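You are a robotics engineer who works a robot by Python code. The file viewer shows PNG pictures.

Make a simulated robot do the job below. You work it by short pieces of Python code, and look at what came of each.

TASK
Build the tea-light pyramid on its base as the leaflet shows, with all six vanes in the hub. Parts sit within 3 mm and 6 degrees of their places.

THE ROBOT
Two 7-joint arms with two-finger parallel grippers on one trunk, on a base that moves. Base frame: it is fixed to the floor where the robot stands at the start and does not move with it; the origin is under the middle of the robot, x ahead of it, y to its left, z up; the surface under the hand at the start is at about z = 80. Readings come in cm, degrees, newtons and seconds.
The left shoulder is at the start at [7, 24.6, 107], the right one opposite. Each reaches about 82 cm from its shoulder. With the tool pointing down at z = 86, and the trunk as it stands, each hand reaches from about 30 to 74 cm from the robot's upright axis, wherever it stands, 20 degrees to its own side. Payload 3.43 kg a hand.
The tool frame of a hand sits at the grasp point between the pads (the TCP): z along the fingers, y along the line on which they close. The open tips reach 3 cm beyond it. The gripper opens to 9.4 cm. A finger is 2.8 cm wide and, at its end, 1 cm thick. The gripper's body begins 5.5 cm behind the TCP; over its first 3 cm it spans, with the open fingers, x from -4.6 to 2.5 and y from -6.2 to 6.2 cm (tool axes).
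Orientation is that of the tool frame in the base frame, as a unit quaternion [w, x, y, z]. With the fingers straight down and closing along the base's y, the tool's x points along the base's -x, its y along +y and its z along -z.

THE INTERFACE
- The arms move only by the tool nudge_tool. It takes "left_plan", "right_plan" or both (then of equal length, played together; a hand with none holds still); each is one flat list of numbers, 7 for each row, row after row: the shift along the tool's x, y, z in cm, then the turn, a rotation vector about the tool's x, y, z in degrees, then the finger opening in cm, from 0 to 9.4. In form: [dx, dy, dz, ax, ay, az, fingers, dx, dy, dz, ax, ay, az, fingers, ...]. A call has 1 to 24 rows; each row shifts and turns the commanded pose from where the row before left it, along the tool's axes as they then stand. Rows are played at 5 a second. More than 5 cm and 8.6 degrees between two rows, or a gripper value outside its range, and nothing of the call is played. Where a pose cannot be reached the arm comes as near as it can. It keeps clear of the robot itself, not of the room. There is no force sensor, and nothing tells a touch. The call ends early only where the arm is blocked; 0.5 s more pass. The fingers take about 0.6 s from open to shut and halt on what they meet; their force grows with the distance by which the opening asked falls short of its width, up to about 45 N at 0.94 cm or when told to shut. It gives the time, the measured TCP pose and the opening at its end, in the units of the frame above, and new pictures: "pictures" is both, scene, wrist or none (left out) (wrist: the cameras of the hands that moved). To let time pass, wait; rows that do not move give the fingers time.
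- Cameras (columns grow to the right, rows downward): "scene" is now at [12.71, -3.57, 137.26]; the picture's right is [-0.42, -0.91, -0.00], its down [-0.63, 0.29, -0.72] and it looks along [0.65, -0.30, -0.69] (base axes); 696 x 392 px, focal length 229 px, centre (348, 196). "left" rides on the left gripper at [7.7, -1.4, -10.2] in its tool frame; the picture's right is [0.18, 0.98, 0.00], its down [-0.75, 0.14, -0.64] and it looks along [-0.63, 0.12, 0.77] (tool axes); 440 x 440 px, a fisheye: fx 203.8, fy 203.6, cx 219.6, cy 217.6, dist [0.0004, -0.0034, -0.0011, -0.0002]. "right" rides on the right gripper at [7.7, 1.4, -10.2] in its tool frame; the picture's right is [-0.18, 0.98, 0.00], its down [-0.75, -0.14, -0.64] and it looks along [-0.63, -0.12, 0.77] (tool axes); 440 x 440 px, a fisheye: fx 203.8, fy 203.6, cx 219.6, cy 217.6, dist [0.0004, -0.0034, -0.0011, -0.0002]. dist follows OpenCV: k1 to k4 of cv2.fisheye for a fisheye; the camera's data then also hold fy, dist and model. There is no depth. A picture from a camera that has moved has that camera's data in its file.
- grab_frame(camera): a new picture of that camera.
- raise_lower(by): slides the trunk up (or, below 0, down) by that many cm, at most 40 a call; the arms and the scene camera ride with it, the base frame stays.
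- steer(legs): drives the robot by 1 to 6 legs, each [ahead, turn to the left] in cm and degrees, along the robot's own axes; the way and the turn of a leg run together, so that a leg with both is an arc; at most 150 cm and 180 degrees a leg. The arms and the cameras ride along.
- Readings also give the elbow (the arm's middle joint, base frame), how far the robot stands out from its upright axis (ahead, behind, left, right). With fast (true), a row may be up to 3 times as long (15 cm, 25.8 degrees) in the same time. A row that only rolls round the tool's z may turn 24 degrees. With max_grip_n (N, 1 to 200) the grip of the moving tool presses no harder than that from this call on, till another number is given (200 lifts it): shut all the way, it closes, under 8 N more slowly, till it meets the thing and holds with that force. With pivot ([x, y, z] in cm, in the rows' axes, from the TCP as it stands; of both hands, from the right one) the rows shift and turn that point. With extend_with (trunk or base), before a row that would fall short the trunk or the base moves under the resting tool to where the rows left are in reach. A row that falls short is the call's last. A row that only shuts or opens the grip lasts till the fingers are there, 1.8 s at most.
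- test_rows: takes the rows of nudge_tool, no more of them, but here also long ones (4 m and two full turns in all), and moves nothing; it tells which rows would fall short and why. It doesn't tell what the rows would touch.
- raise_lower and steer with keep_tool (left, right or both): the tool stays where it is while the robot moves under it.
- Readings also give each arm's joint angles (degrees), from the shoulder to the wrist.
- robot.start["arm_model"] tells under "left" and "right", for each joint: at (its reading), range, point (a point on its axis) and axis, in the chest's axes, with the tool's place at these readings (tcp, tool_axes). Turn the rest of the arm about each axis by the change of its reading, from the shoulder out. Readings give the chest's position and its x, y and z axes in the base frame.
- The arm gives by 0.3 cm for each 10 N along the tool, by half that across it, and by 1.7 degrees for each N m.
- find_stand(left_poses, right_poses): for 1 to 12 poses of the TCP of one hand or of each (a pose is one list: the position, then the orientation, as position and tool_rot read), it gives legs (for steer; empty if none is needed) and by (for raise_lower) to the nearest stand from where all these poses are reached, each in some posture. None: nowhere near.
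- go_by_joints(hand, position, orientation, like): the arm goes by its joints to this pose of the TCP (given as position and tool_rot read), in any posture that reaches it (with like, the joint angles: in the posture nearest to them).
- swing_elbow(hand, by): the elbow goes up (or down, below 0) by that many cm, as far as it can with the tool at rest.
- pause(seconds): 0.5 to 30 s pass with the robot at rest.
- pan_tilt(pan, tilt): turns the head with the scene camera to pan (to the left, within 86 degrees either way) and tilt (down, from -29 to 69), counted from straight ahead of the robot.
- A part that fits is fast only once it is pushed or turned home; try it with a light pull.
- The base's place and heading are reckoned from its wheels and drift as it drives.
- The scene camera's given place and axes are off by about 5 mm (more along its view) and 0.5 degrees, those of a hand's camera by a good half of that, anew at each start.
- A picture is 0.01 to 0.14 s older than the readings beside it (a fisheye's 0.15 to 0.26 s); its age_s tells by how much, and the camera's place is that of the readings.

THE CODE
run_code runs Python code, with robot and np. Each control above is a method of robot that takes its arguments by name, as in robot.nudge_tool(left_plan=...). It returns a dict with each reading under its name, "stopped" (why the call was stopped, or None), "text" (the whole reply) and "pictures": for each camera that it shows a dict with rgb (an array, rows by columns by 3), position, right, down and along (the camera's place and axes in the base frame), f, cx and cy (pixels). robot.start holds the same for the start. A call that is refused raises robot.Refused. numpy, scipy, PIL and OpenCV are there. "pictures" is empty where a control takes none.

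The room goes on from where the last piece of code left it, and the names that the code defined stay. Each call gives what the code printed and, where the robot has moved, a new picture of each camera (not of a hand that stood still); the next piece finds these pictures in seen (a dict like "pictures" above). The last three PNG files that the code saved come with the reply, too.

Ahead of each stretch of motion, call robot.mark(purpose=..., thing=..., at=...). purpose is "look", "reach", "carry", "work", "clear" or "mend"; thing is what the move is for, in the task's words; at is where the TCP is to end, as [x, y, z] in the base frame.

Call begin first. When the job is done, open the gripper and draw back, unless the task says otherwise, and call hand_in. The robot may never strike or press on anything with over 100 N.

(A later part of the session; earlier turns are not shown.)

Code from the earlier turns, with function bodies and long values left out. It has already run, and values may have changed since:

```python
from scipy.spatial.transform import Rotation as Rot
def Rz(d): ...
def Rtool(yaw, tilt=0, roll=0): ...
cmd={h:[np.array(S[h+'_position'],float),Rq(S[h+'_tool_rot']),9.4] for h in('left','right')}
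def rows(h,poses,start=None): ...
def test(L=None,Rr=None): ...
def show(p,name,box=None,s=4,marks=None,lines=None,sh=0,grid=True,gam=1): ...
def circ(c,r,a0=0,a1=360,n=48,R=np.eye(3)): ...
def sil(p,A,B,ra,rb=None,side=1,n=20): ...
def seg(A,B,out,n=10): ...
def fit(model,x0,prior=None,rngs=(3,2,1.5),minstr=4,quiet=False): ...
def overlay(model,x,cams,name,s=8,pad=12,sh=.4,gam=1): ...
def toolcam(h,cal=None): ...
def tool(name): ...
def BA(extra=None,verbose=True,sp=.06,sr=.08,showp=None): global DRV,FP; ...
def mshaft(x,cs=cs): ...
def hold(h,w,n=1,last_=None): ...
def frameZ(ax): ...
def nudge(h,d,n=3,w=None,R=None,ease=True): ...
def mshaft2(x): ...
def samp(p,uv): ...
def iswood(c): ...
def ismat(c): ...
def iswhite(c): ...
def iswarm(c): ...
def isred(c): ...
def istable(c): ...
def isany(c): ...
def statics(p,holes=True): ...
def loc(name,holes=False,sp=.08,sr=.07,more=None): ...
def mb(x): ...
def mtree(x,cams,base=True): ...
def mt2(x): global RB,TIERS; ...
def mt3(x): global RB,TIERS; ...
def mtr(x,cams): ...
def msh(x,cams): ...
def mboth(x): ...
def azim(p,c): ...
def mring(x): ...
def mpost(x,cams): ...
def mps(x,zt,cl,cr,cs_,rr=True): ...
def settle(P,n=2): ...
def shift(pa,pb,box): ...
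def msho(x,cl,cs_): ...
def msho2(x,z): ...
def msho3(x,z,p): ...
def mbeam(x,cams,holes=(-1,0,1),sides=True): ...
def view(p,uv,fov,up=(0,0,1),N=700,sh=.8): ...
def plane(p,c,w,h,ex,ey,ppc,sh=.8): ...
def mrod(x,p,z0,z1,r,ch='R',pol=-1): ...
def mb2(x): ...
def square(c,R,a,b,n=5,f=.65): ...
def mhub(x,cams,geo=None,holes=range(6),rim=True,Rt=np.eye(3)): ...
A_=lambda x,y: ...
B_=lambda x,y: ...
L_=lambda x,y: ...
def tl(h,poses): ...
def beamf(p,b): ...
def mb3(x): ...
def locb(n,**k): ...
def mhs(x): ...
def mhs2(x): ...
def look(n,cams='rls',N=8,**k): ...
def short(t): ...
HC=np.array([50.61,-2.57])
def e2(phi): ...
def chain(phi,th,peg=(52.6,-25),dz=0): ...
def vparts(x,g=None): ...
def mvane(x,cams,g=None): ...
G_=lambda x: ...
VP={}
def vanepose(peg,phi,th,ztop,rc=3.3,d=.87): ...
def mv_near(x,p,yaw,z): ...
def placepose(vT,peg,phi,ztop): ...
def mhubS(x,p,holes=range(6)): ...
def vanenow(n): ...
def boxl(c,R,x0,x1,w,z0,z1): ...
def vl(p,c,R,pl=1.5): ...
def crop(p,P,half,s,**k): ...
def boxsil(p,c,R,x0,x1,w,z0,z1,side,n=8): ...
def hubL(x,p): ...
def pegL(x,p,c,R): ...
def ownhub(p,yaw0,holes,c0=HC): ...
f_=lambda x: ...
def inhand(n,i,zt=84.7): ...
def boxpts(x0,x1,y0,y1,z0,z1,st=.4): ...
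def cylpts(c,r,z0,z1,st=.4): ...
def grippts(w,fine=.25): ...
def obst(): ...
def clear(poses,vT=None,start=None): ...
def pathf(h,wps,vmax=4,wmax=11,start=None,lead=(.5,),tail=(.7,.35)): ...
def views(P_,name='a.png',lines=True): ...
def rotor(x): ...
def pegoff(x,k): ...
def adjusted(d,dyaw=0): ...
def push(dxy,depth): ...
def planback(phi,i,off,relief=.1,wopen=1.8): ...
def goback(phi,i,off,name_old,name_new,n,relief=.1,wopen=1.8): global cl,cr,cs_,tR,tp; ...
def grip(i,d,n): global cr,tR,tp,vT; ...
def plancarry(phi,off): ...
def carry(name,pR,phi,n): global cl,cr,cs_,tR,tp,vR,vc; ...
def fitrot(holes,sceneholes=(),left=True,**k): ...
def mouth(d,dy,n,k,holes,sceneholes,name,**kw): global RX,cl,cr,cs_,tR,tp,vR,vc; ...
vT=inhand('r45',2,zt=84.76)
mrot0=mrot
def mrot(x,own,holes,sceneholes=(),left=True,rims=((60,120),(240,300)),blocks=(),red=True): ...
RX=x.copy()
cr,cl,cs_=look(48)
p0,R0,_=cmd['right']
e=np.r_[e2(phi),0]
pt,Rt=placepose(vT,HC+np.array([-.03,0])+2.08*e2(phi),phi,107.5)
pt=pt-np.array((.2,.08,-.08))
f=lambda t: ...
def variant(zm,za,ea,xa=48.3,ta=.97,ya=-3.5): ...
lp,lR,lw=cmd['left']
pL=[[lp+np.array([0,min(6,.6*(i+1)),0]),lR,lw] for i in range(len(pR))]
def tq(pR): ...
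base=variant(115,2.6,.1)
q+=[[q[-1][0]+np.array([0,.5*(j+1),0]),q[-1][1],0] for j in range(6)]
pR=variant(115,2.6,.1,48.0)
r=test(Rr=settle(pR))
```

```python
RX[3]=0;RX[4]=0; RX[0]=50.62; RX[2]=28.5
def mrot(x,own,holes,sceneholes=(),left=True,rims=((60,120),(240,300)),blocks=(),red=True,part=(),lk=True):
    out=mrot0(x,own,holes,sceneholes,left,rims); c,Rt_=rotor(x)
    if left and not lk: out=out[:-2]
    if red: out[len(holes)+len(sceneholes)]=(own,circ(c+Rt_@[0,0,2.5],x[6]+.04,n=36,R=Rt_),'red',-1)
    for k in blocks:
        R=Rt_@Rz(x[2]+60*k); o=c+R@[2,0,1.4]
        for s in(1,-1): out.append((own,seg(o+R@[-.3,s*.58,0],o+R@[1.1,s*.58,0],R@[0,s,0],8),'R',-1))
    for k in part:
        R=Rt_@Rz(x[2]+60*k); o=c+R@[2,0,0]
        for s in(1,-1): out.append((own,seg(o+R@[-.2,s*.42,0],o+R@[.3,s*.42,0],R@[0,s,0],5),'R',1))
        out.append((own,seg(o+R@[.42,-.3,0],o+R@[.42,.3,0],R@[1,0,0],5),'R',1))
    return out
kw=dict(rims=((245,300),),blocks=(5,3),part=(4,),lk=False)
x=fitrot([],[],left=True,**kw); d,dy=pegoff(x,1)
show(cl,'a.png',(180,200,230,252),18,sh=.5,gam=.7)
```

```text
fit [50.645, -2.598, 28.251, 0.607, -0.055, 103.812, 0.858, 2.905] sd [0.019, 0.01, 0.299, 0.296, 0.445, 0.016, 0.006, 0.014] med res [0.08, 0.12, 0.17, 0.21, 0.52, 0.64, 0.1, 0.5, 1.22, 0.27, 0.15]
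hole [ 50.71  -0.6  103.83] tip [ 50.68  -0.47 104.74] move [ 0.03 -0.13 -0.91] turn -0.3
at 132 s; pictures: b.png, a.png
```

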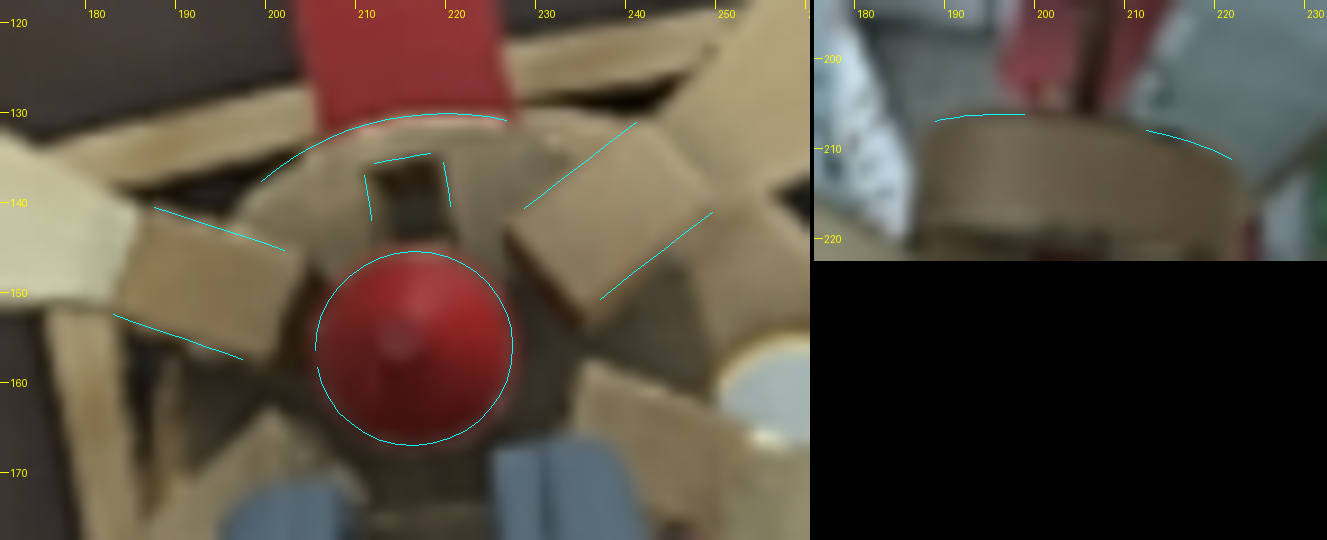

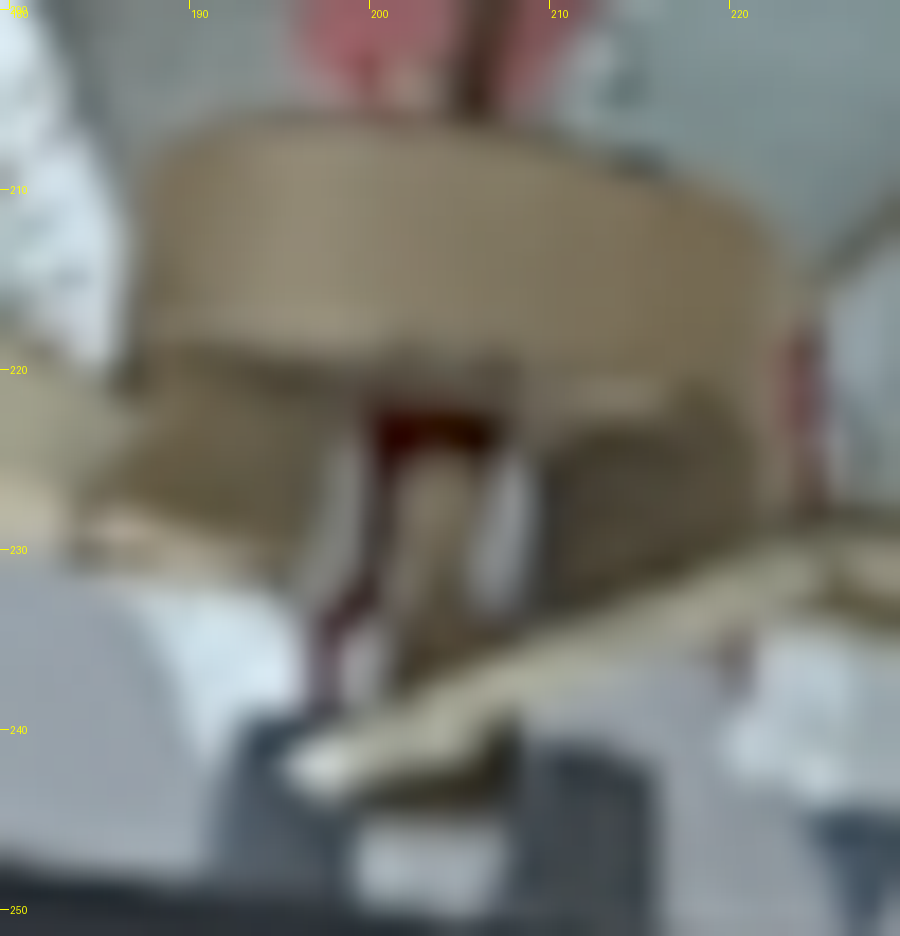

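```python
RX=x.copy()
d,dy=mouth([.03,-.13,-.58],-.3,52,1,[],[],'fifth vane',**kw)
```

```text
right pos [ 50.52   0.98 109.42] err [ 0.01  0.02 -0.19] rot err [0.07 0.02 0.21] w 1.11 q [130.9, -13.1, 58.2, 51.6, 8.4, -149.3, 21.9] elb [ 29.25 -15.19 123.71]
t 133.1 stopped None chest [  0.28   0.05 107.01]
loc r52 [ 0.13  0.09  0.05 -0.05  0.07  0.  ] [(12, -0.16), (12, 0.02), (15, 0.06), (8, -0.32), (7, 0.03), (14, -0.46), (30, 0.3), (16, -0.33), (6, 0.05), (6, -0.08), (16, 0.63)]
loc l52 [ 0.08 -0.06 -0.02 -0.01 -0.06  0.06] [(25, -0.22), (36, 0.11), (3, -0.1), (12, -0.12), (24, -0.1), (3, -0.38), (12, -0.32), (24, -0.0), (30, 0.17), (30, 0.16), (16, 0.07)]
loc s52 [ 0.09  0.05 -0.03 -0.    0.02 -0.01] [(35, 0.11), (3, 0.24), (24, 0.11), (11, -0.18), (24, 0.07), (30, -0.03), (16, -0.26), (29, -0.24), (6, -0.22), (14, -0.04), (7, 0.5), (16, 0.15)]
[ 0.23  0.03 -0.13]
fit [50.648, -2.597, 28.3, 0.652, -0.085, 103.804, 0.859, 2.903] sd [0.017, 0.01, 0.29, 0.294, 0.399, 0.013, 0.006, 0.013] med res [0.06, 0.19, 0.12, 0.22, 0.72, 0.53, 0.17, 0.71, 0.63, 0.23, 0.2]
hole [ 50.71  -0.6  103.83] tip [ 50.7   -0.67 104.15] move [ 0.01  0.07 -0.32] turn -0.2
at 133 s; pictures: scene, right, b.png, a.png
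```

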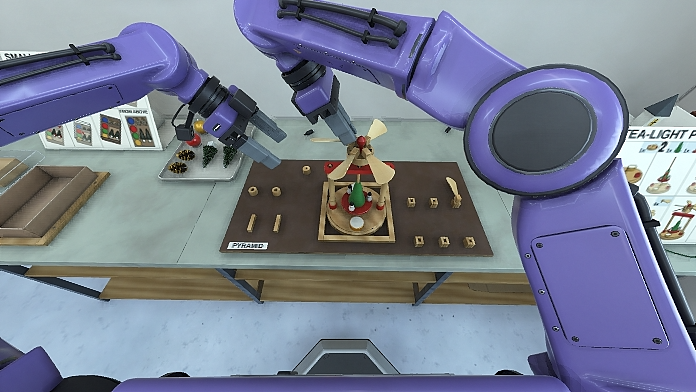

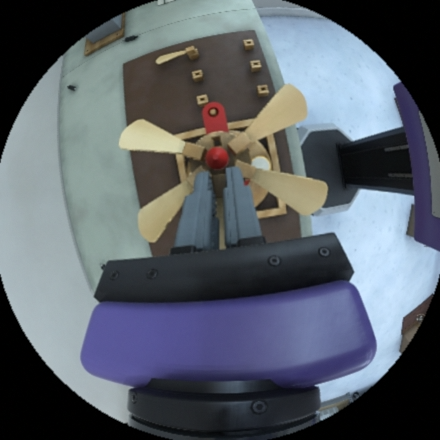

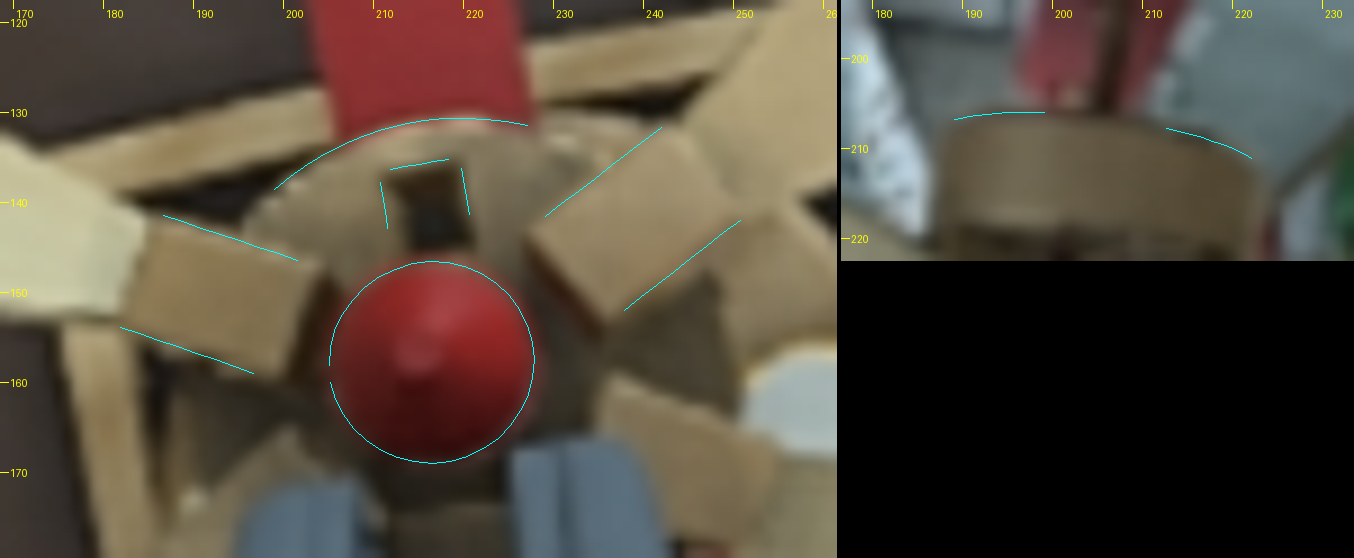

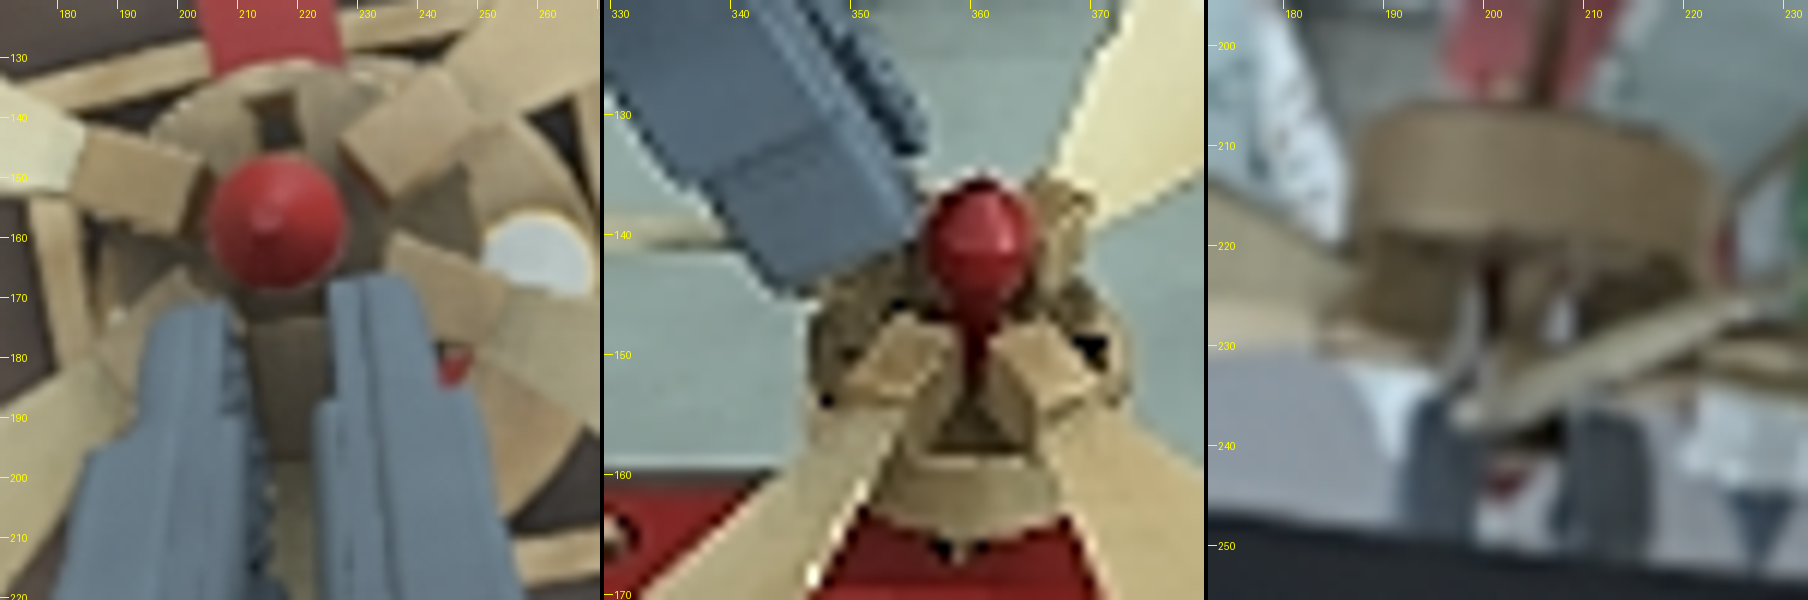

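```python
r=push(np.array([.01,.06]),1.68)
cr,cl,cs_=look(53); tp,tR=tool('r53'); print(tp-cmd['right'][0]); vc,vR=vanenow('r53'); print(vc,np.degrees(Rot.from_matrix(vR@Rz(88.3).T).as_rotvec()))
views(np.array([*HC+e2(90),104.5]))
```

```text
right pos [ 50.63   1.06 107.95] err [0.1  0.04 0.02] rot err [-0.09 -0.11 -0.18] w 1.11 q [129.7, -12.3, 58.7, 53.9, 5.0, -146.1, 21.5] elb [ 29.71 -15.59 123.42]
t 134.7 stopped None chest [  0.25   0.04 107.02]
loc r53 [ 0.11  0.09  0.09 -0.    0.09  0.4 ] [(12, 0.28), (12, 0.02), (15, 0.0), (8, -0.16), (7, 0.07), (14, -0.57), (30, 0.16), (13, -0.2), (6, -0.15), (6, -0.17), (16, 0.7)]
loc l53 [ 0.14 -0.06 -0.04 -0.02 -0.    0.04] [(28, -0.19), (36, 0.12), (3, 0.06), (12, -0.09), (24, -0.13), (3, -0.32), (12, -0.28), (24, 0.05), (30, 0.16), (28, 0.13), (4, 0.48), (14, 0.01)]
loc s53 [ 0.09  0.07 -0.01 -0.02  0.04 -0.02] [(35, 0.08), (4, 0.12), (24, 0.11), (11, -0.16), (24, 0.03), (30, -0.03), (16, -0.24), (29, -0.26), (6, -0.21), (15, 0.01), (6, 0.4), (16, 0.16)]
[ 0.19 -0.02 -0.  ]
[ 50.67  -0.66 105.32] [-0.12  0.08  0.16]
at 135 s; pictures: scene, right, a.png
```

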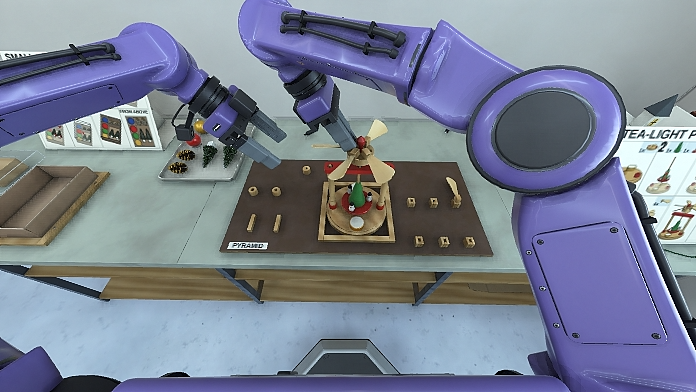

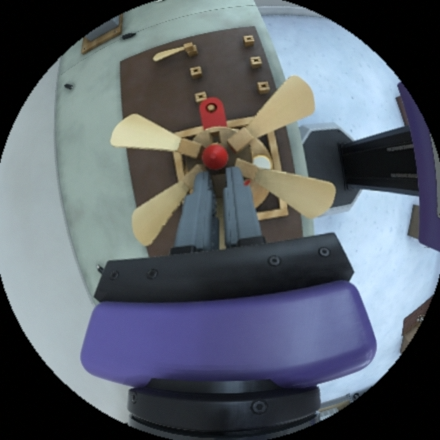

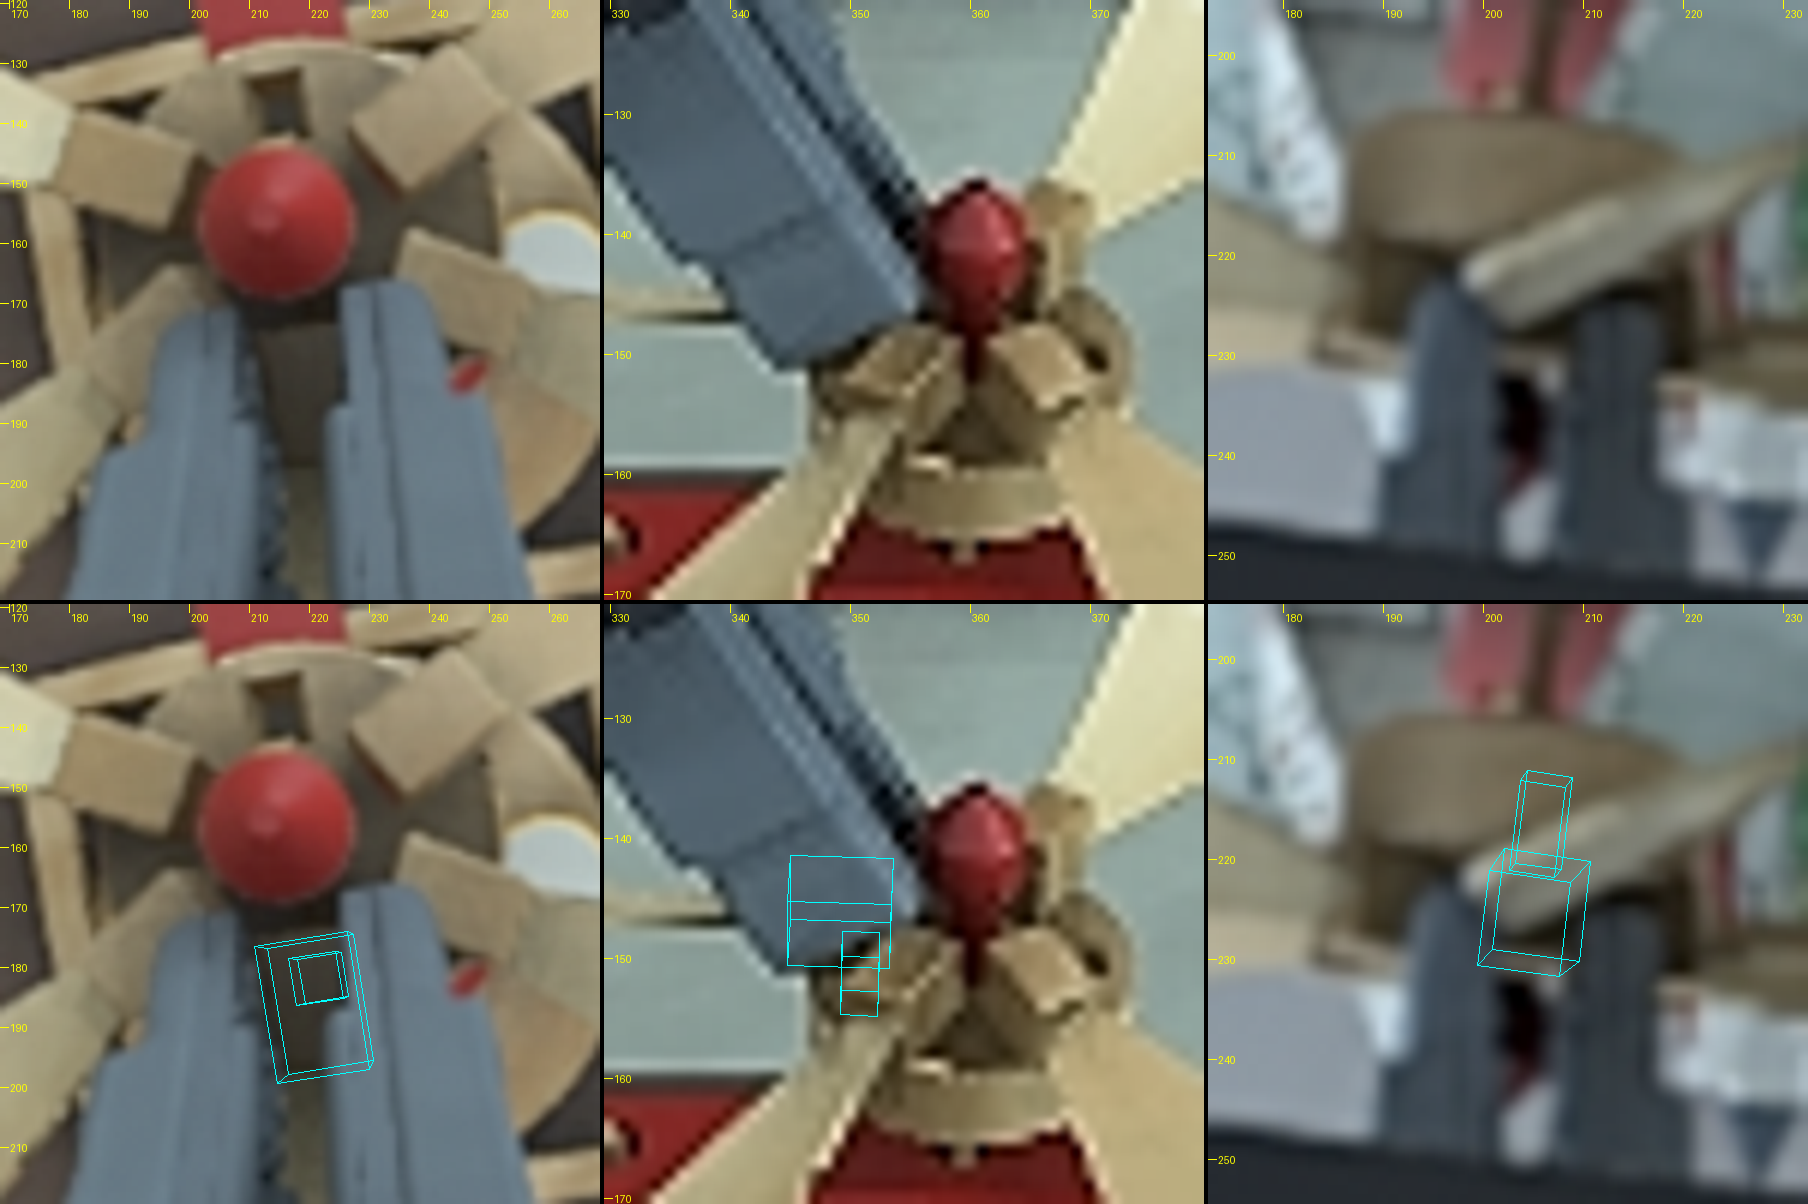

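```python
DONE=[28,208,148,-32,88]; LEFT=[]
def planback(phi,i,off,relief=.1,wopen=1.8):
    p0,R0,_=cmd['right']; p1=p0+[0,0,relief]; e=np.r_[e2(phi),0]
    pv,Rv=vanepose(VP[i][:2],VP[i][3],30,84.7,3.33,.87); g=pv-np.array(off)
    up=p1+e*.2+[0,0,3.2]; f=lambda t:Rtool(phi*(1-t)+VP[i][3]*t,-30)
    wr=[(up,R0,wopen),(np.array([50.4,-3.5,113.4]),f(.1),2.2),(np.array([51.5,-17,111.5]),f(.45),2.4),(g+[-.4,1.5,14],f(.88),2.4),(g+[0,0,4],Rv,2.4),(g,Rv,2.4)]
    return p1,R0,g,wr
p1,R0,g,wr=planback(88.3,5,(.27,.15,-.2),.2,1.6)
pR=pathf('right',wr,wmax=13,start=[p1,R0,1.6],lead=(.35,.65)); print(len(pR)); clear(pR,start=[p1,R0,1.6]); test(Rr=pR); print(g, np.array([p[0] for p in pR]).round(1).tolist())
```

```text
16
hand [0.3, 1.5, 2.1, 3.2, 5.6, 7.1, 7.7, 9.3, 9.6, 10.0, 11.9, 13.7, 15.1, 15.2, 15.5, 15.8]
every row is in reach
[ 54.46 -31.62  87.29] [[50.5, 1.2, 109.7], [50.5, 1.1, 111.7], [50.4, -2.6, 113.3], [50.5, -6.4, 113.3], [50.8, -10.2, 112.8], [51.2, -14.0, 112.2], [51.6, -17.5, 111.4], [52.1, -21.1, 109.9], [52.8, -24.6, 107.7], [53.5, -27.7, 105.1], [54.0, -29.8, 102.2], [54.2, -30.7, 99.0], [54.4, -31.4, 95.2], [54.5, -31.6, 91.3], [54.5, -31.6, 88.6], [54.5, -31.6, 87.3]]
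at 135 s; pictures: scene
```

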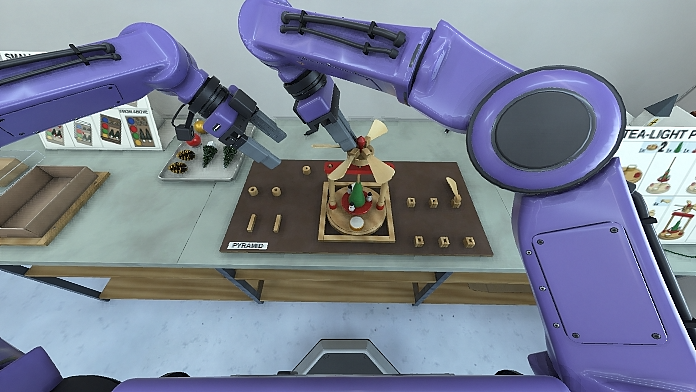

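```python
want=goback(88.3,5,(.22,.15,-.25),'fifth vane','sixth vane',54,relief=.2,wopen=1.6)
```

```text
right pos [ 50.59   1.   107.93] err [ 0.06 -0.03 -0.2 ] rot err [-0.27 -0.15 -0.27] w 1.59 q [129.9, -12.6, 58.4, 53.5, 5.6, -146.5, 21.6] elb [ 30.   -15.18 123.8 ]
t 135.7 stopped None chest [  0.28   0.04 107.01]
right pos [ 54.64 -31.78  87.23] err [ 0.14 -0.16 -0.11] rot err [-0.17  0.07  0.17] w 2.41 q [117.7, 19.3, 16.4, 59.6, 12.2, -112.0, 41.0] elb [ 33.34 -32.75 117.16]
t 139.4 stopped None chest [  0.38   0.16 106.87]
loc r54 [ 0.08  0.09 -0.    0.01  0.02 -0.03] [(9, 0.11), (7, 0.13), (15, -0.04), (6, -0.54)]
loc l54 [ 0.04 -0.03 -0.04 -0.01 -0.13  0.11] [(28, -0.1), (35, 0.12), (4, -0.06), (12, -0.04), (24, -0.11), (3, -0.4), (12, -0.31), (24, -0.03), (30, 0.15), (30, 0.16), (3, 1.04), (16, 0.08)]
loc s54 [ 0.09  0.05 -0.    0.    0.04 -0.  ] [(32, 0.09), (4, 0.0), (24, 0.09), (11, -0.09), (24, 0.03), (16, -0.14), (13, -0.31), (29, -0.3), (8, -0.12), (13, -0.13), (8, 0.72), (16, 0.33)]
[ 0.12 -0.04 -0.04]
fit [52.944, -31.595] sd [0.009, 0.016] med res [0.23, 0.07, 0.73, 0.36]
want [ 0.02  0.05 -0.21]
at 139 s; pictures: scene, right, b.png, a.png
```

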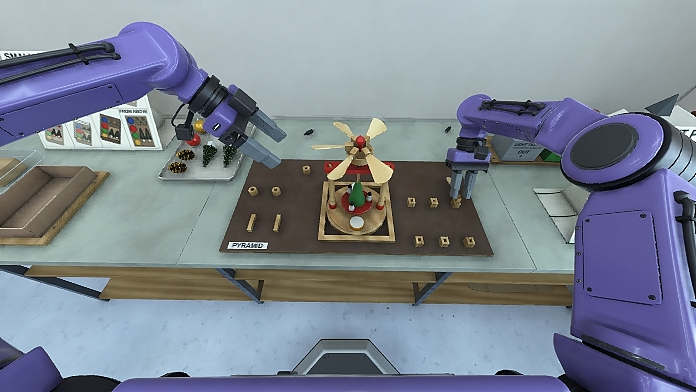

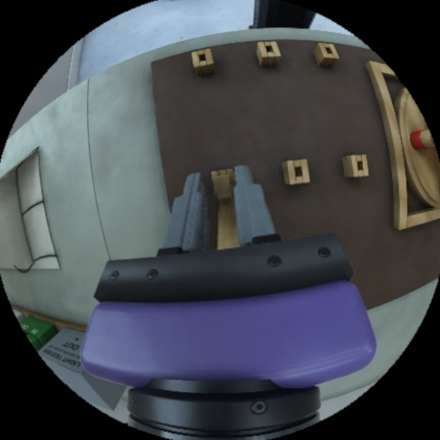

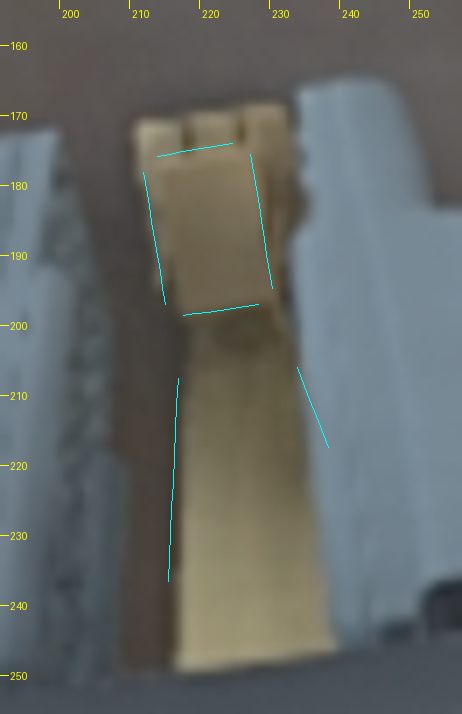

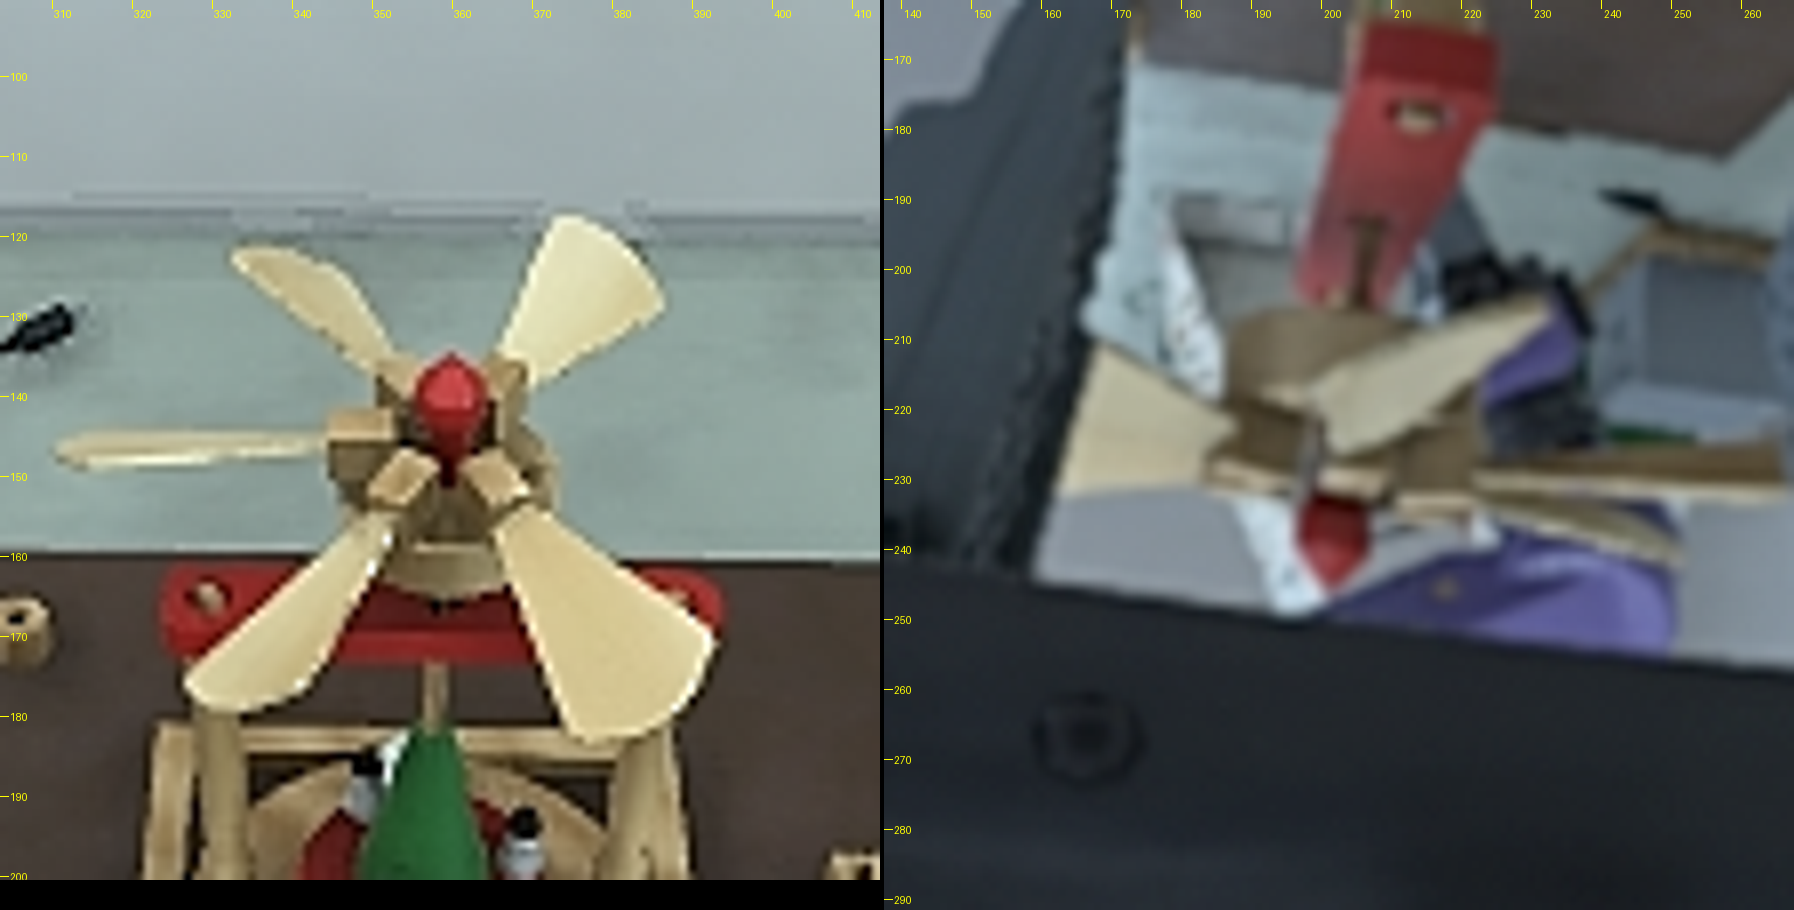

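```python
grip(5,[.02,.05,-.12],55)
pR=plancarry(-91.7,(.18,.05,-.1))
print(np.array([p[0] for p in pR]).round(1).tolist())
```

```text
right pos [ 54.61 -31.56  87.18] err [ 0.08  0.01 -0.04] rot err [-0.11 -0.28  0.17] w 1.12 q [117.9, 19.3, 16.4, 60.0, 11.8, -111.3, 40.9] elb [ 33.25 -32.92 117.3 ]
t 140.7 stopped None chest [  0.39   0.18 106.87]
loc r55 [ 0.05  0.01 -0.1  -0.01  0.    0.  ] [(9, 0.04), (7, -0.06), (18, 0.01), (5, -0.37)]
[ 0.19  0.08 -0.1 ]
fit [0.021] sd [0.013] med res [0.08]
pad corner in vane frame [ 1.31 -0.   -0.84] tip edge crosses top at r=1.85
13
hand [15.6, 15.4, 15.6, 15.8, 15.3, 13.6, 11.5, 9.9, 7.6, 6.2, 3.8, 2.5, 1.0]
vane [21.0, 20.6, 19.6, 17.8, 16.3, 14.2, 11.3, 8.5, 6.9, 5.2, 2.4, 1.2, 0.7]
every row is in reach
[[54.5, -31.6, 89.2], [54.5, -31.5, 92.8], [54.2, -30.9, 96.3], [53.7, -29.9, 99.6], [53.2, -28.7, 102.3], [52.5, -26.5, 104.7], [51.7, -23.3, 106.9], [50.9, -19.6, 108.8], [50.4, -15.7, 110.4], [50.3, -11.9, 111.6], [50.3, -7.8, 112.5], [50.3, -6.6, 111.7], [50.3, -6.3, 110.0]]
at 141 s; pictures: scene, right, b.png
```

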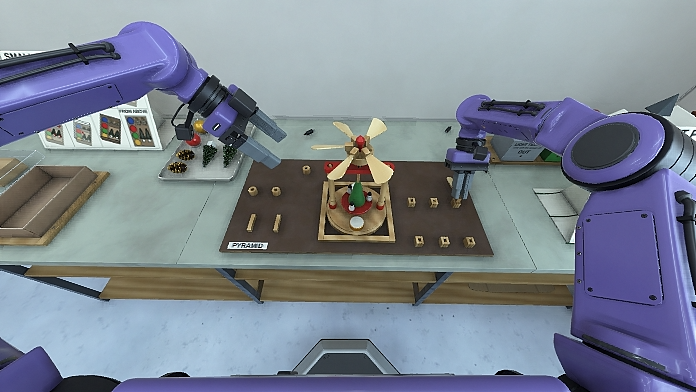

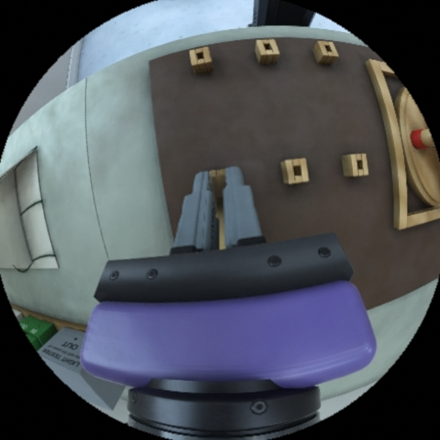

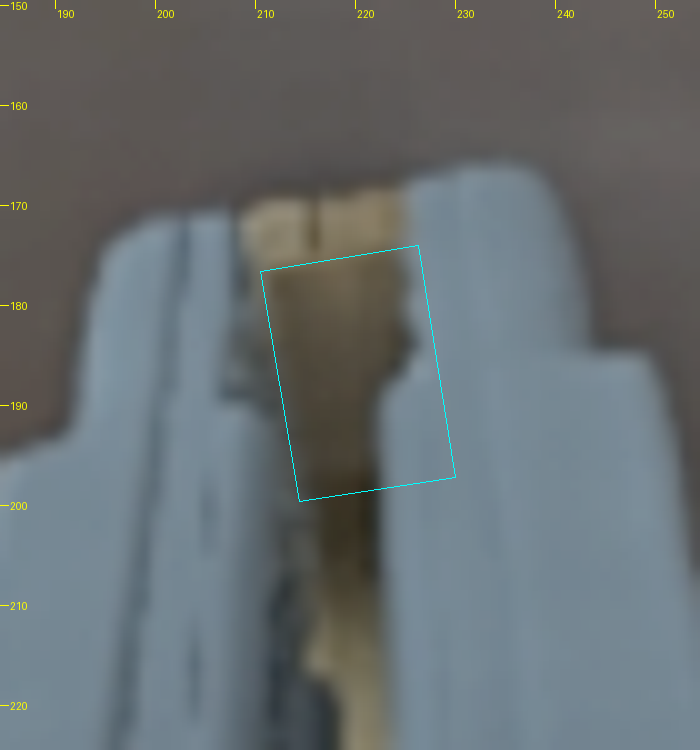

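```python
carry('sixth vane',pR,-91.7,56)
```

```text
right pos [ 50.45  -6.24 109.98] err [ 0.12  0.1  -0.04] rot err [-0.13 -0.16 -0.04] w 1.12 q [163.5, 1.2, 14.0, 92.2, 48.0, -78.2, 118.0] elb [ 18.58 -24.44 133.95]
t 144.0 stopped None chest [  0.24   0.03 107.  ]
loc r56 [ 0.3  -0.02 -0.1   0.01  0.08  0.03] [(14, 0.06), (8, -0.08), (7, 0.12), (12, -0.18), (15, 0.08), (8, -0.07), (22, -0.51), (30, 0.1), (6, 0.1), (1, 0.07)]
loc l56 [ 0.12 -0.05 -0.07 -0.04 -0.05  0.05] [(25, -0.17), (36, 0.09), (1, -0.11), (13, -0.1), (24, -0.12), (3, -0.37), (12, -0.02), (24, -0.01), (30, 0.2), (30, 0.21), (3, 0.99), (16, 0.12)]
loc s56 [ 0.09  0.07 -0.03 -0.01  0.02 -0.01] [(35, 0.08), (3, 0.35), (24, 0.12), (11, -0.15), (24, 0.04), (30, -0.05), (15, -0.29), (29, -0.26), (7, -0.3), (13, -0.09), (8, 0.52), (16, 0.25)]
[ 0.17  0.17 -0.14]
[ 50.54  -4.53 107.46] [-0.08  0.07 -0.07]
at 144 s; pictures: scene, right, a.png
```

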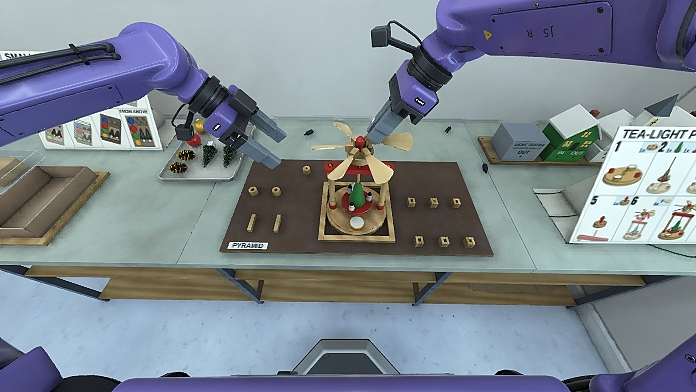

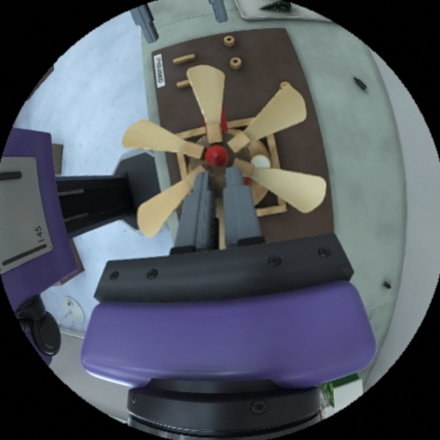

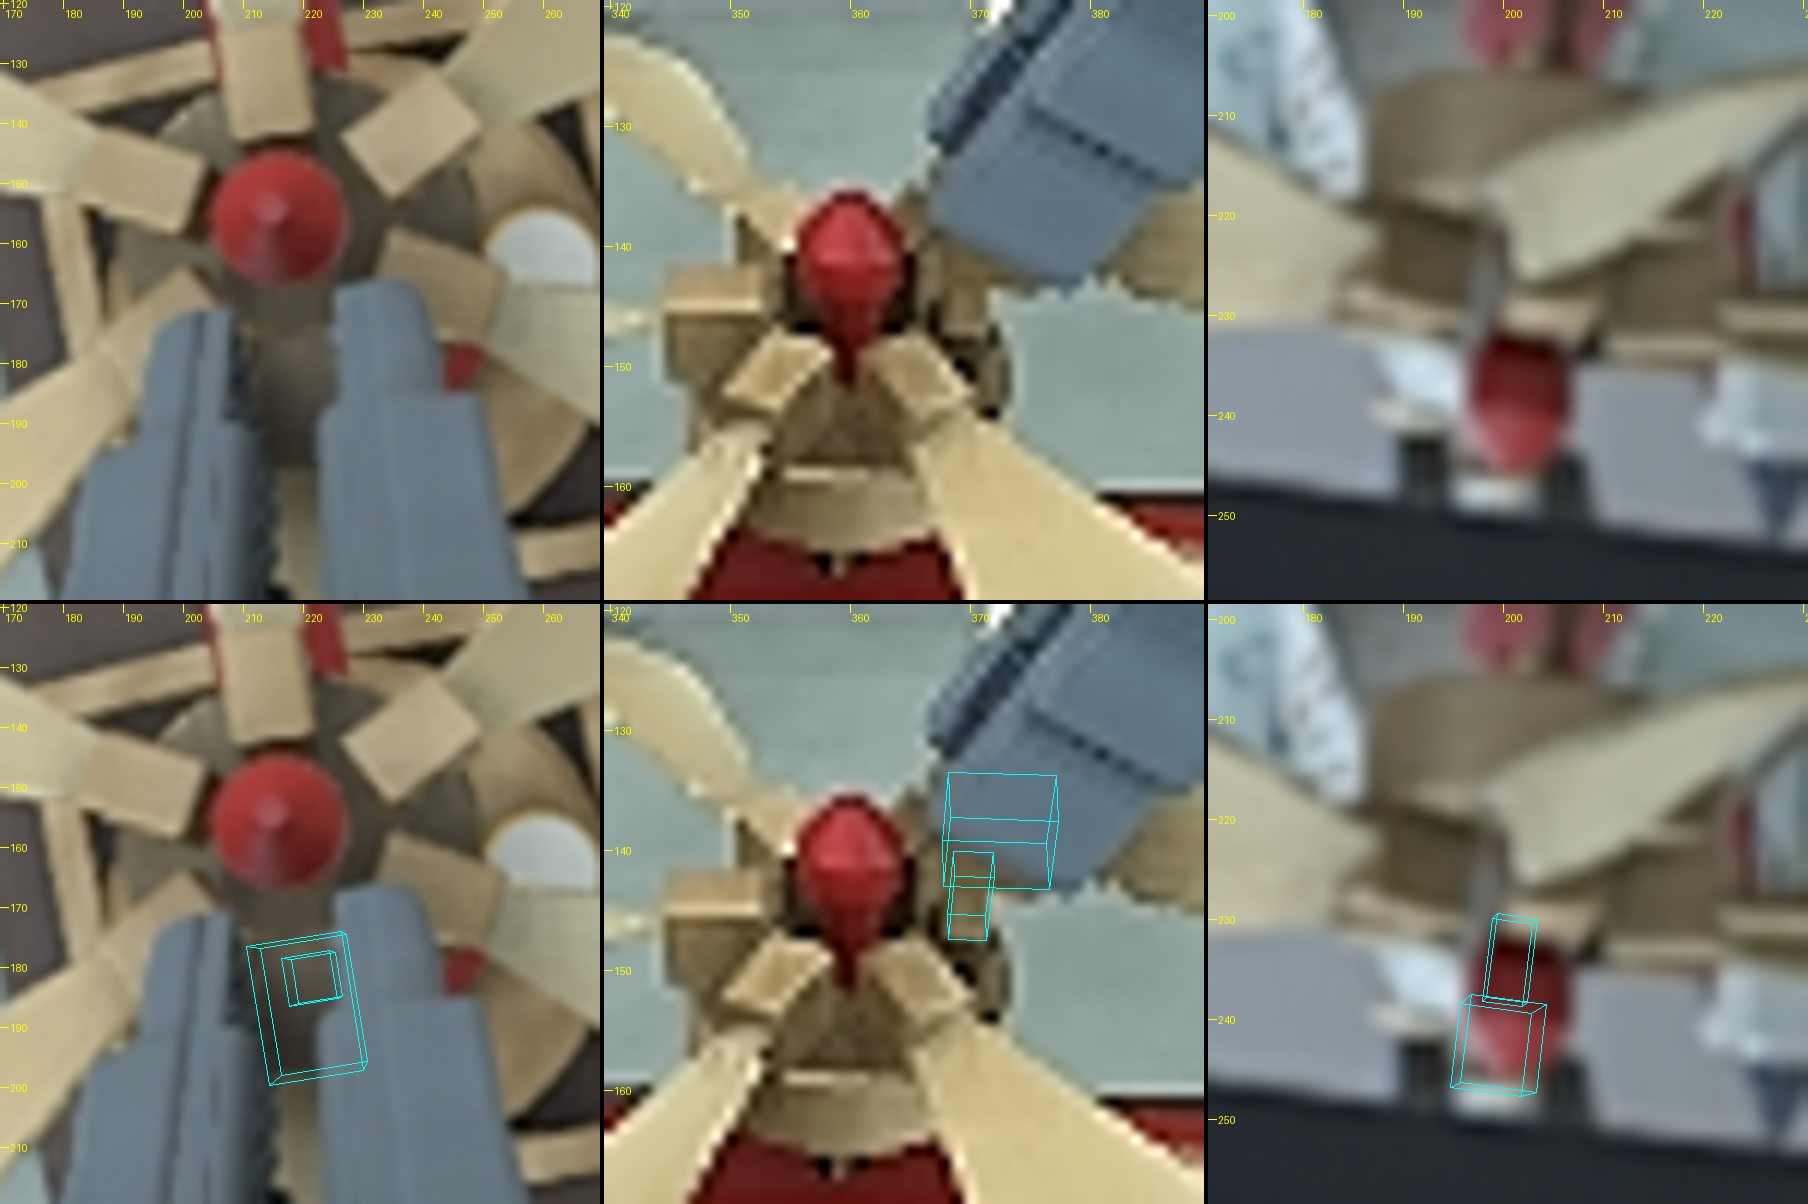

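```python
def mrot(x,own,holes,sceneholes=(),left=True,rims=(),blocks=()):
    c,Rt_=rotor(x); out=[(own,circ(c+Rt_@[0,0,2.5],x[6]+.04,n=36,R=Rt_),'red',-1)]
    for a0,a1 in rims: out.append((own,circ(c-[0,0,.1],x[7],a0,a1,8,R=Rt_),'G',0))
    for k in blocks:
        R=Rt_@Rz(x[2]+60*k); o=c+R@[2,0,1.4]
        for s in(1,-1): out.append((own,seg(o+R@[-.3,s*.58,0],o+R@[1.1,s*.58,0],R@[0,s,0],8),'R',-1))
        out.append((own,seg(o+R@[-.52,-.4,0],o+R@[-.52,.4,0],R@[-1,0,0],6),'G',-1))
    a=azim(cl,c)
    out+=[(cl,circ(c-Rt_@[0,0,1.82],2.83,a+b0,a+b1,10,R=Rt_),'wood',-1) for b0,b1 in((-60,-20),)]
    for p in(cl,cs_): out+=[(p,sil(p,c+Rt_@[0,0,2.2],c+Rt_@[0,0,2.7],x[6],side=s,n=5),'red',-1) for s in(1,-1)]
    return out
def fitrot(holes,sceneholes=(),left=True,**k):
    f_=lambda x:mrot(x,cr,holes,sceneholes,left,**k)
    x=fit(f_,RX,prior=[.2,.2,3,2,2,.015,.01,.015]); overlay(f_,x,[cr,cl,cs_],'b.png',s=9); return x
RX[:5]=[50.62,-2.5,29,-1.5,0]
kw=dict(rims=((108,132),(52,70),(172,190)),blocks=(0,1,2))
x=fitrot([],[],**kw); d,dy=pegoff(x,4)
```

```text
fit [50.492, -2.529, 27.764, -3.501, 1.63, 103.814, 0.861, 2.913] sd [0.012, 0.014, 0.212, 0.417, 0.334, 0.018, 0.006, 0.016] med res [0.14, 0.05, 0.38, 0.54, 0.42, 0.19, 0.12, 0.24, 0.44, 0.16, 0.22, 0.32, 0.45, 0.29, 0.66, 0.58, 0.3, 0.3]
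hole [ 50.42  -4.52 103.94] tip [ 50.54  -4.53 104.74] move [-0.12  0.01 -0.8 ] turn -0.5
at 144 s; pictures: b.png
```

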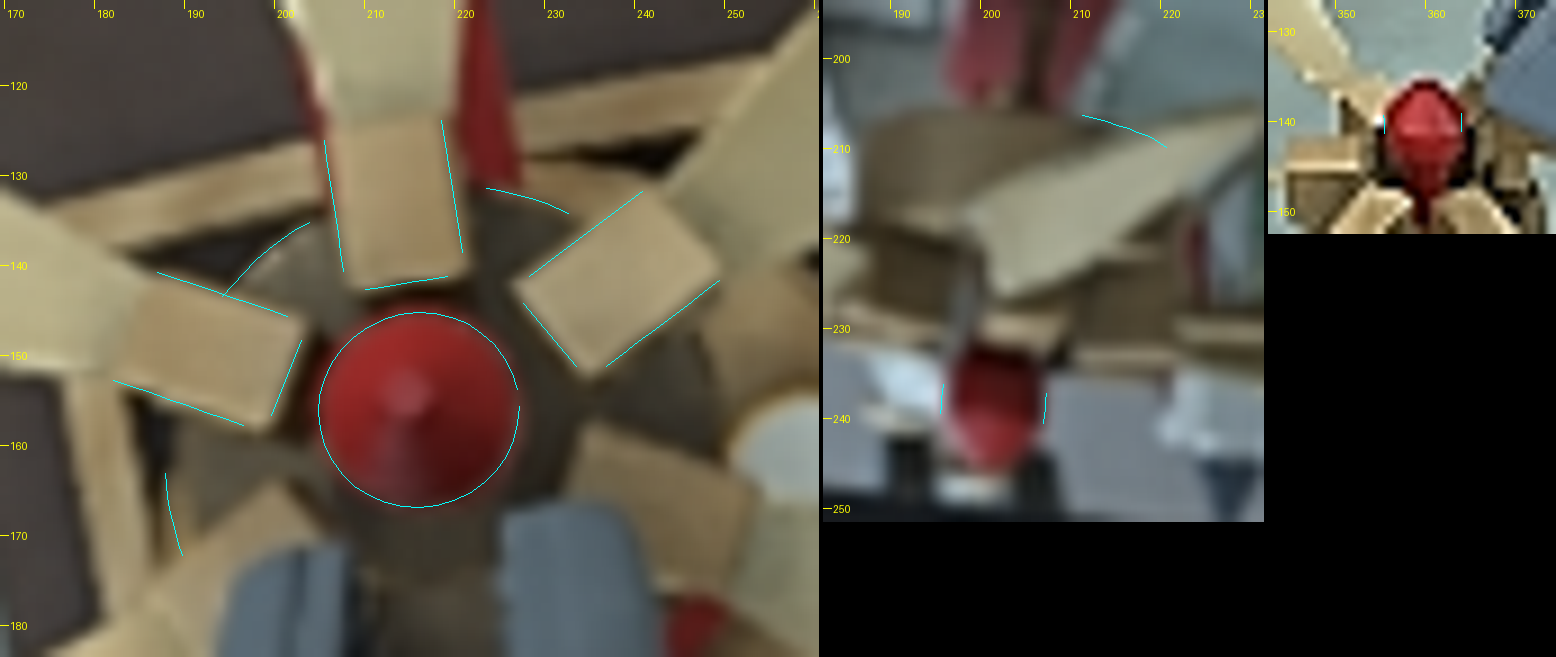

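```python
def mrot(x,own,holes,sceneholes=(),left=True,rims=(),blocks=(),root=False):
    c,Rt_=rotor(x); out=[(own,circ(c+Rt_@[0,0,2.5],x[6]+.04,n=36,R=Rt_),'red',-1)]
    for a0,a1,pol in rims: out.append((own,circ(c-[0,0,.1],x[7],a0,a1,8,R=Rt_),'R',pol))
    for k in blocks:
        R=Rt_@Rz(x[2]+60*k); o=c+R@[2,0,1.4]
        for s in(1,-1): out.append((own,seg(o+R@[-.3,s*.58,0],o+R@[1.1,s*.58,0],R@[0,s,0],8),'R',-1))
        if root: out.append((own,seg(o+R@[-.52,-.4,0],o+R@[-.52,.4,0],R@[-1,0,0],6),'G',-1))
    a=azim(cl,c)
    out+=[(cl,circ(c-Rt_@[0,0,1.82],2.83,a+b0,a+b1,10,R=Rt_),'wood',-1) for b0,b1 in((20,60),)]
    for p in(cl,cs_): out+=[(p,sil(p,c+Rt_@[0,0,2.2],c+Rt_@[0,0,2.7],x[6],side=s,n=5),'red',-1) for s in(1,-1)]
    return out
for kw in (dict(rims=((108,128,-1),(52,68,1),(-10,8,1),(170,186,-1)),blocks=(0,1,2),root=True),dict(rims=((108,128,-1),(52,68,1),(-10,8,1),(170,186,-1)),blocks=(0,1,2))):
    x=fitrot([],[],**kw); d,dy=pegoff(x,4)
```

```text
fit [50.503, -2.566, 27.78, -4.394, 1.46, 103.885, 0.857, 2.936] sd [0.009, 0.012, 0.208, 0.372, 0.263, 0.021, 0.006, 0.012] med res [0.13, 0.08, 0.28, 0.19, 0.4, 0.52, 0.3, 0.15, 0.22, 0.38, 0.15, 0.12, 0.41, 0.42, 0.1, 0.68, 0.58, 0.29, 0.24]
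hole [ 50.43  -4.56 104.04] tip [ 50.54  -4.53 104.74] move [-0.11 -0.02 -0.7 ] turn -0.5
fit [50.505, -2.557, 27.804, -4.252, 1.409, 103.894, 0.855, 2.927] sd [0.011, 0.014, 0.207, 0.402, 0.281, 0.021, 0.006, 0.014] med res [0.13, 0.05, 0.32, 0.23, 0.47, 0.43, 0.22, 0.24, 0.4, 0.16, 0.35, 0.1, 0.68, 0.56, 0.31, 0.24]
hole [ 50.43  -4.55 104.04] tip [ 50.54  -4.53 104.74] move [-0.11 -0.02 -0.7 ] turn -0.4
at 144 s; pictures: b.png
```

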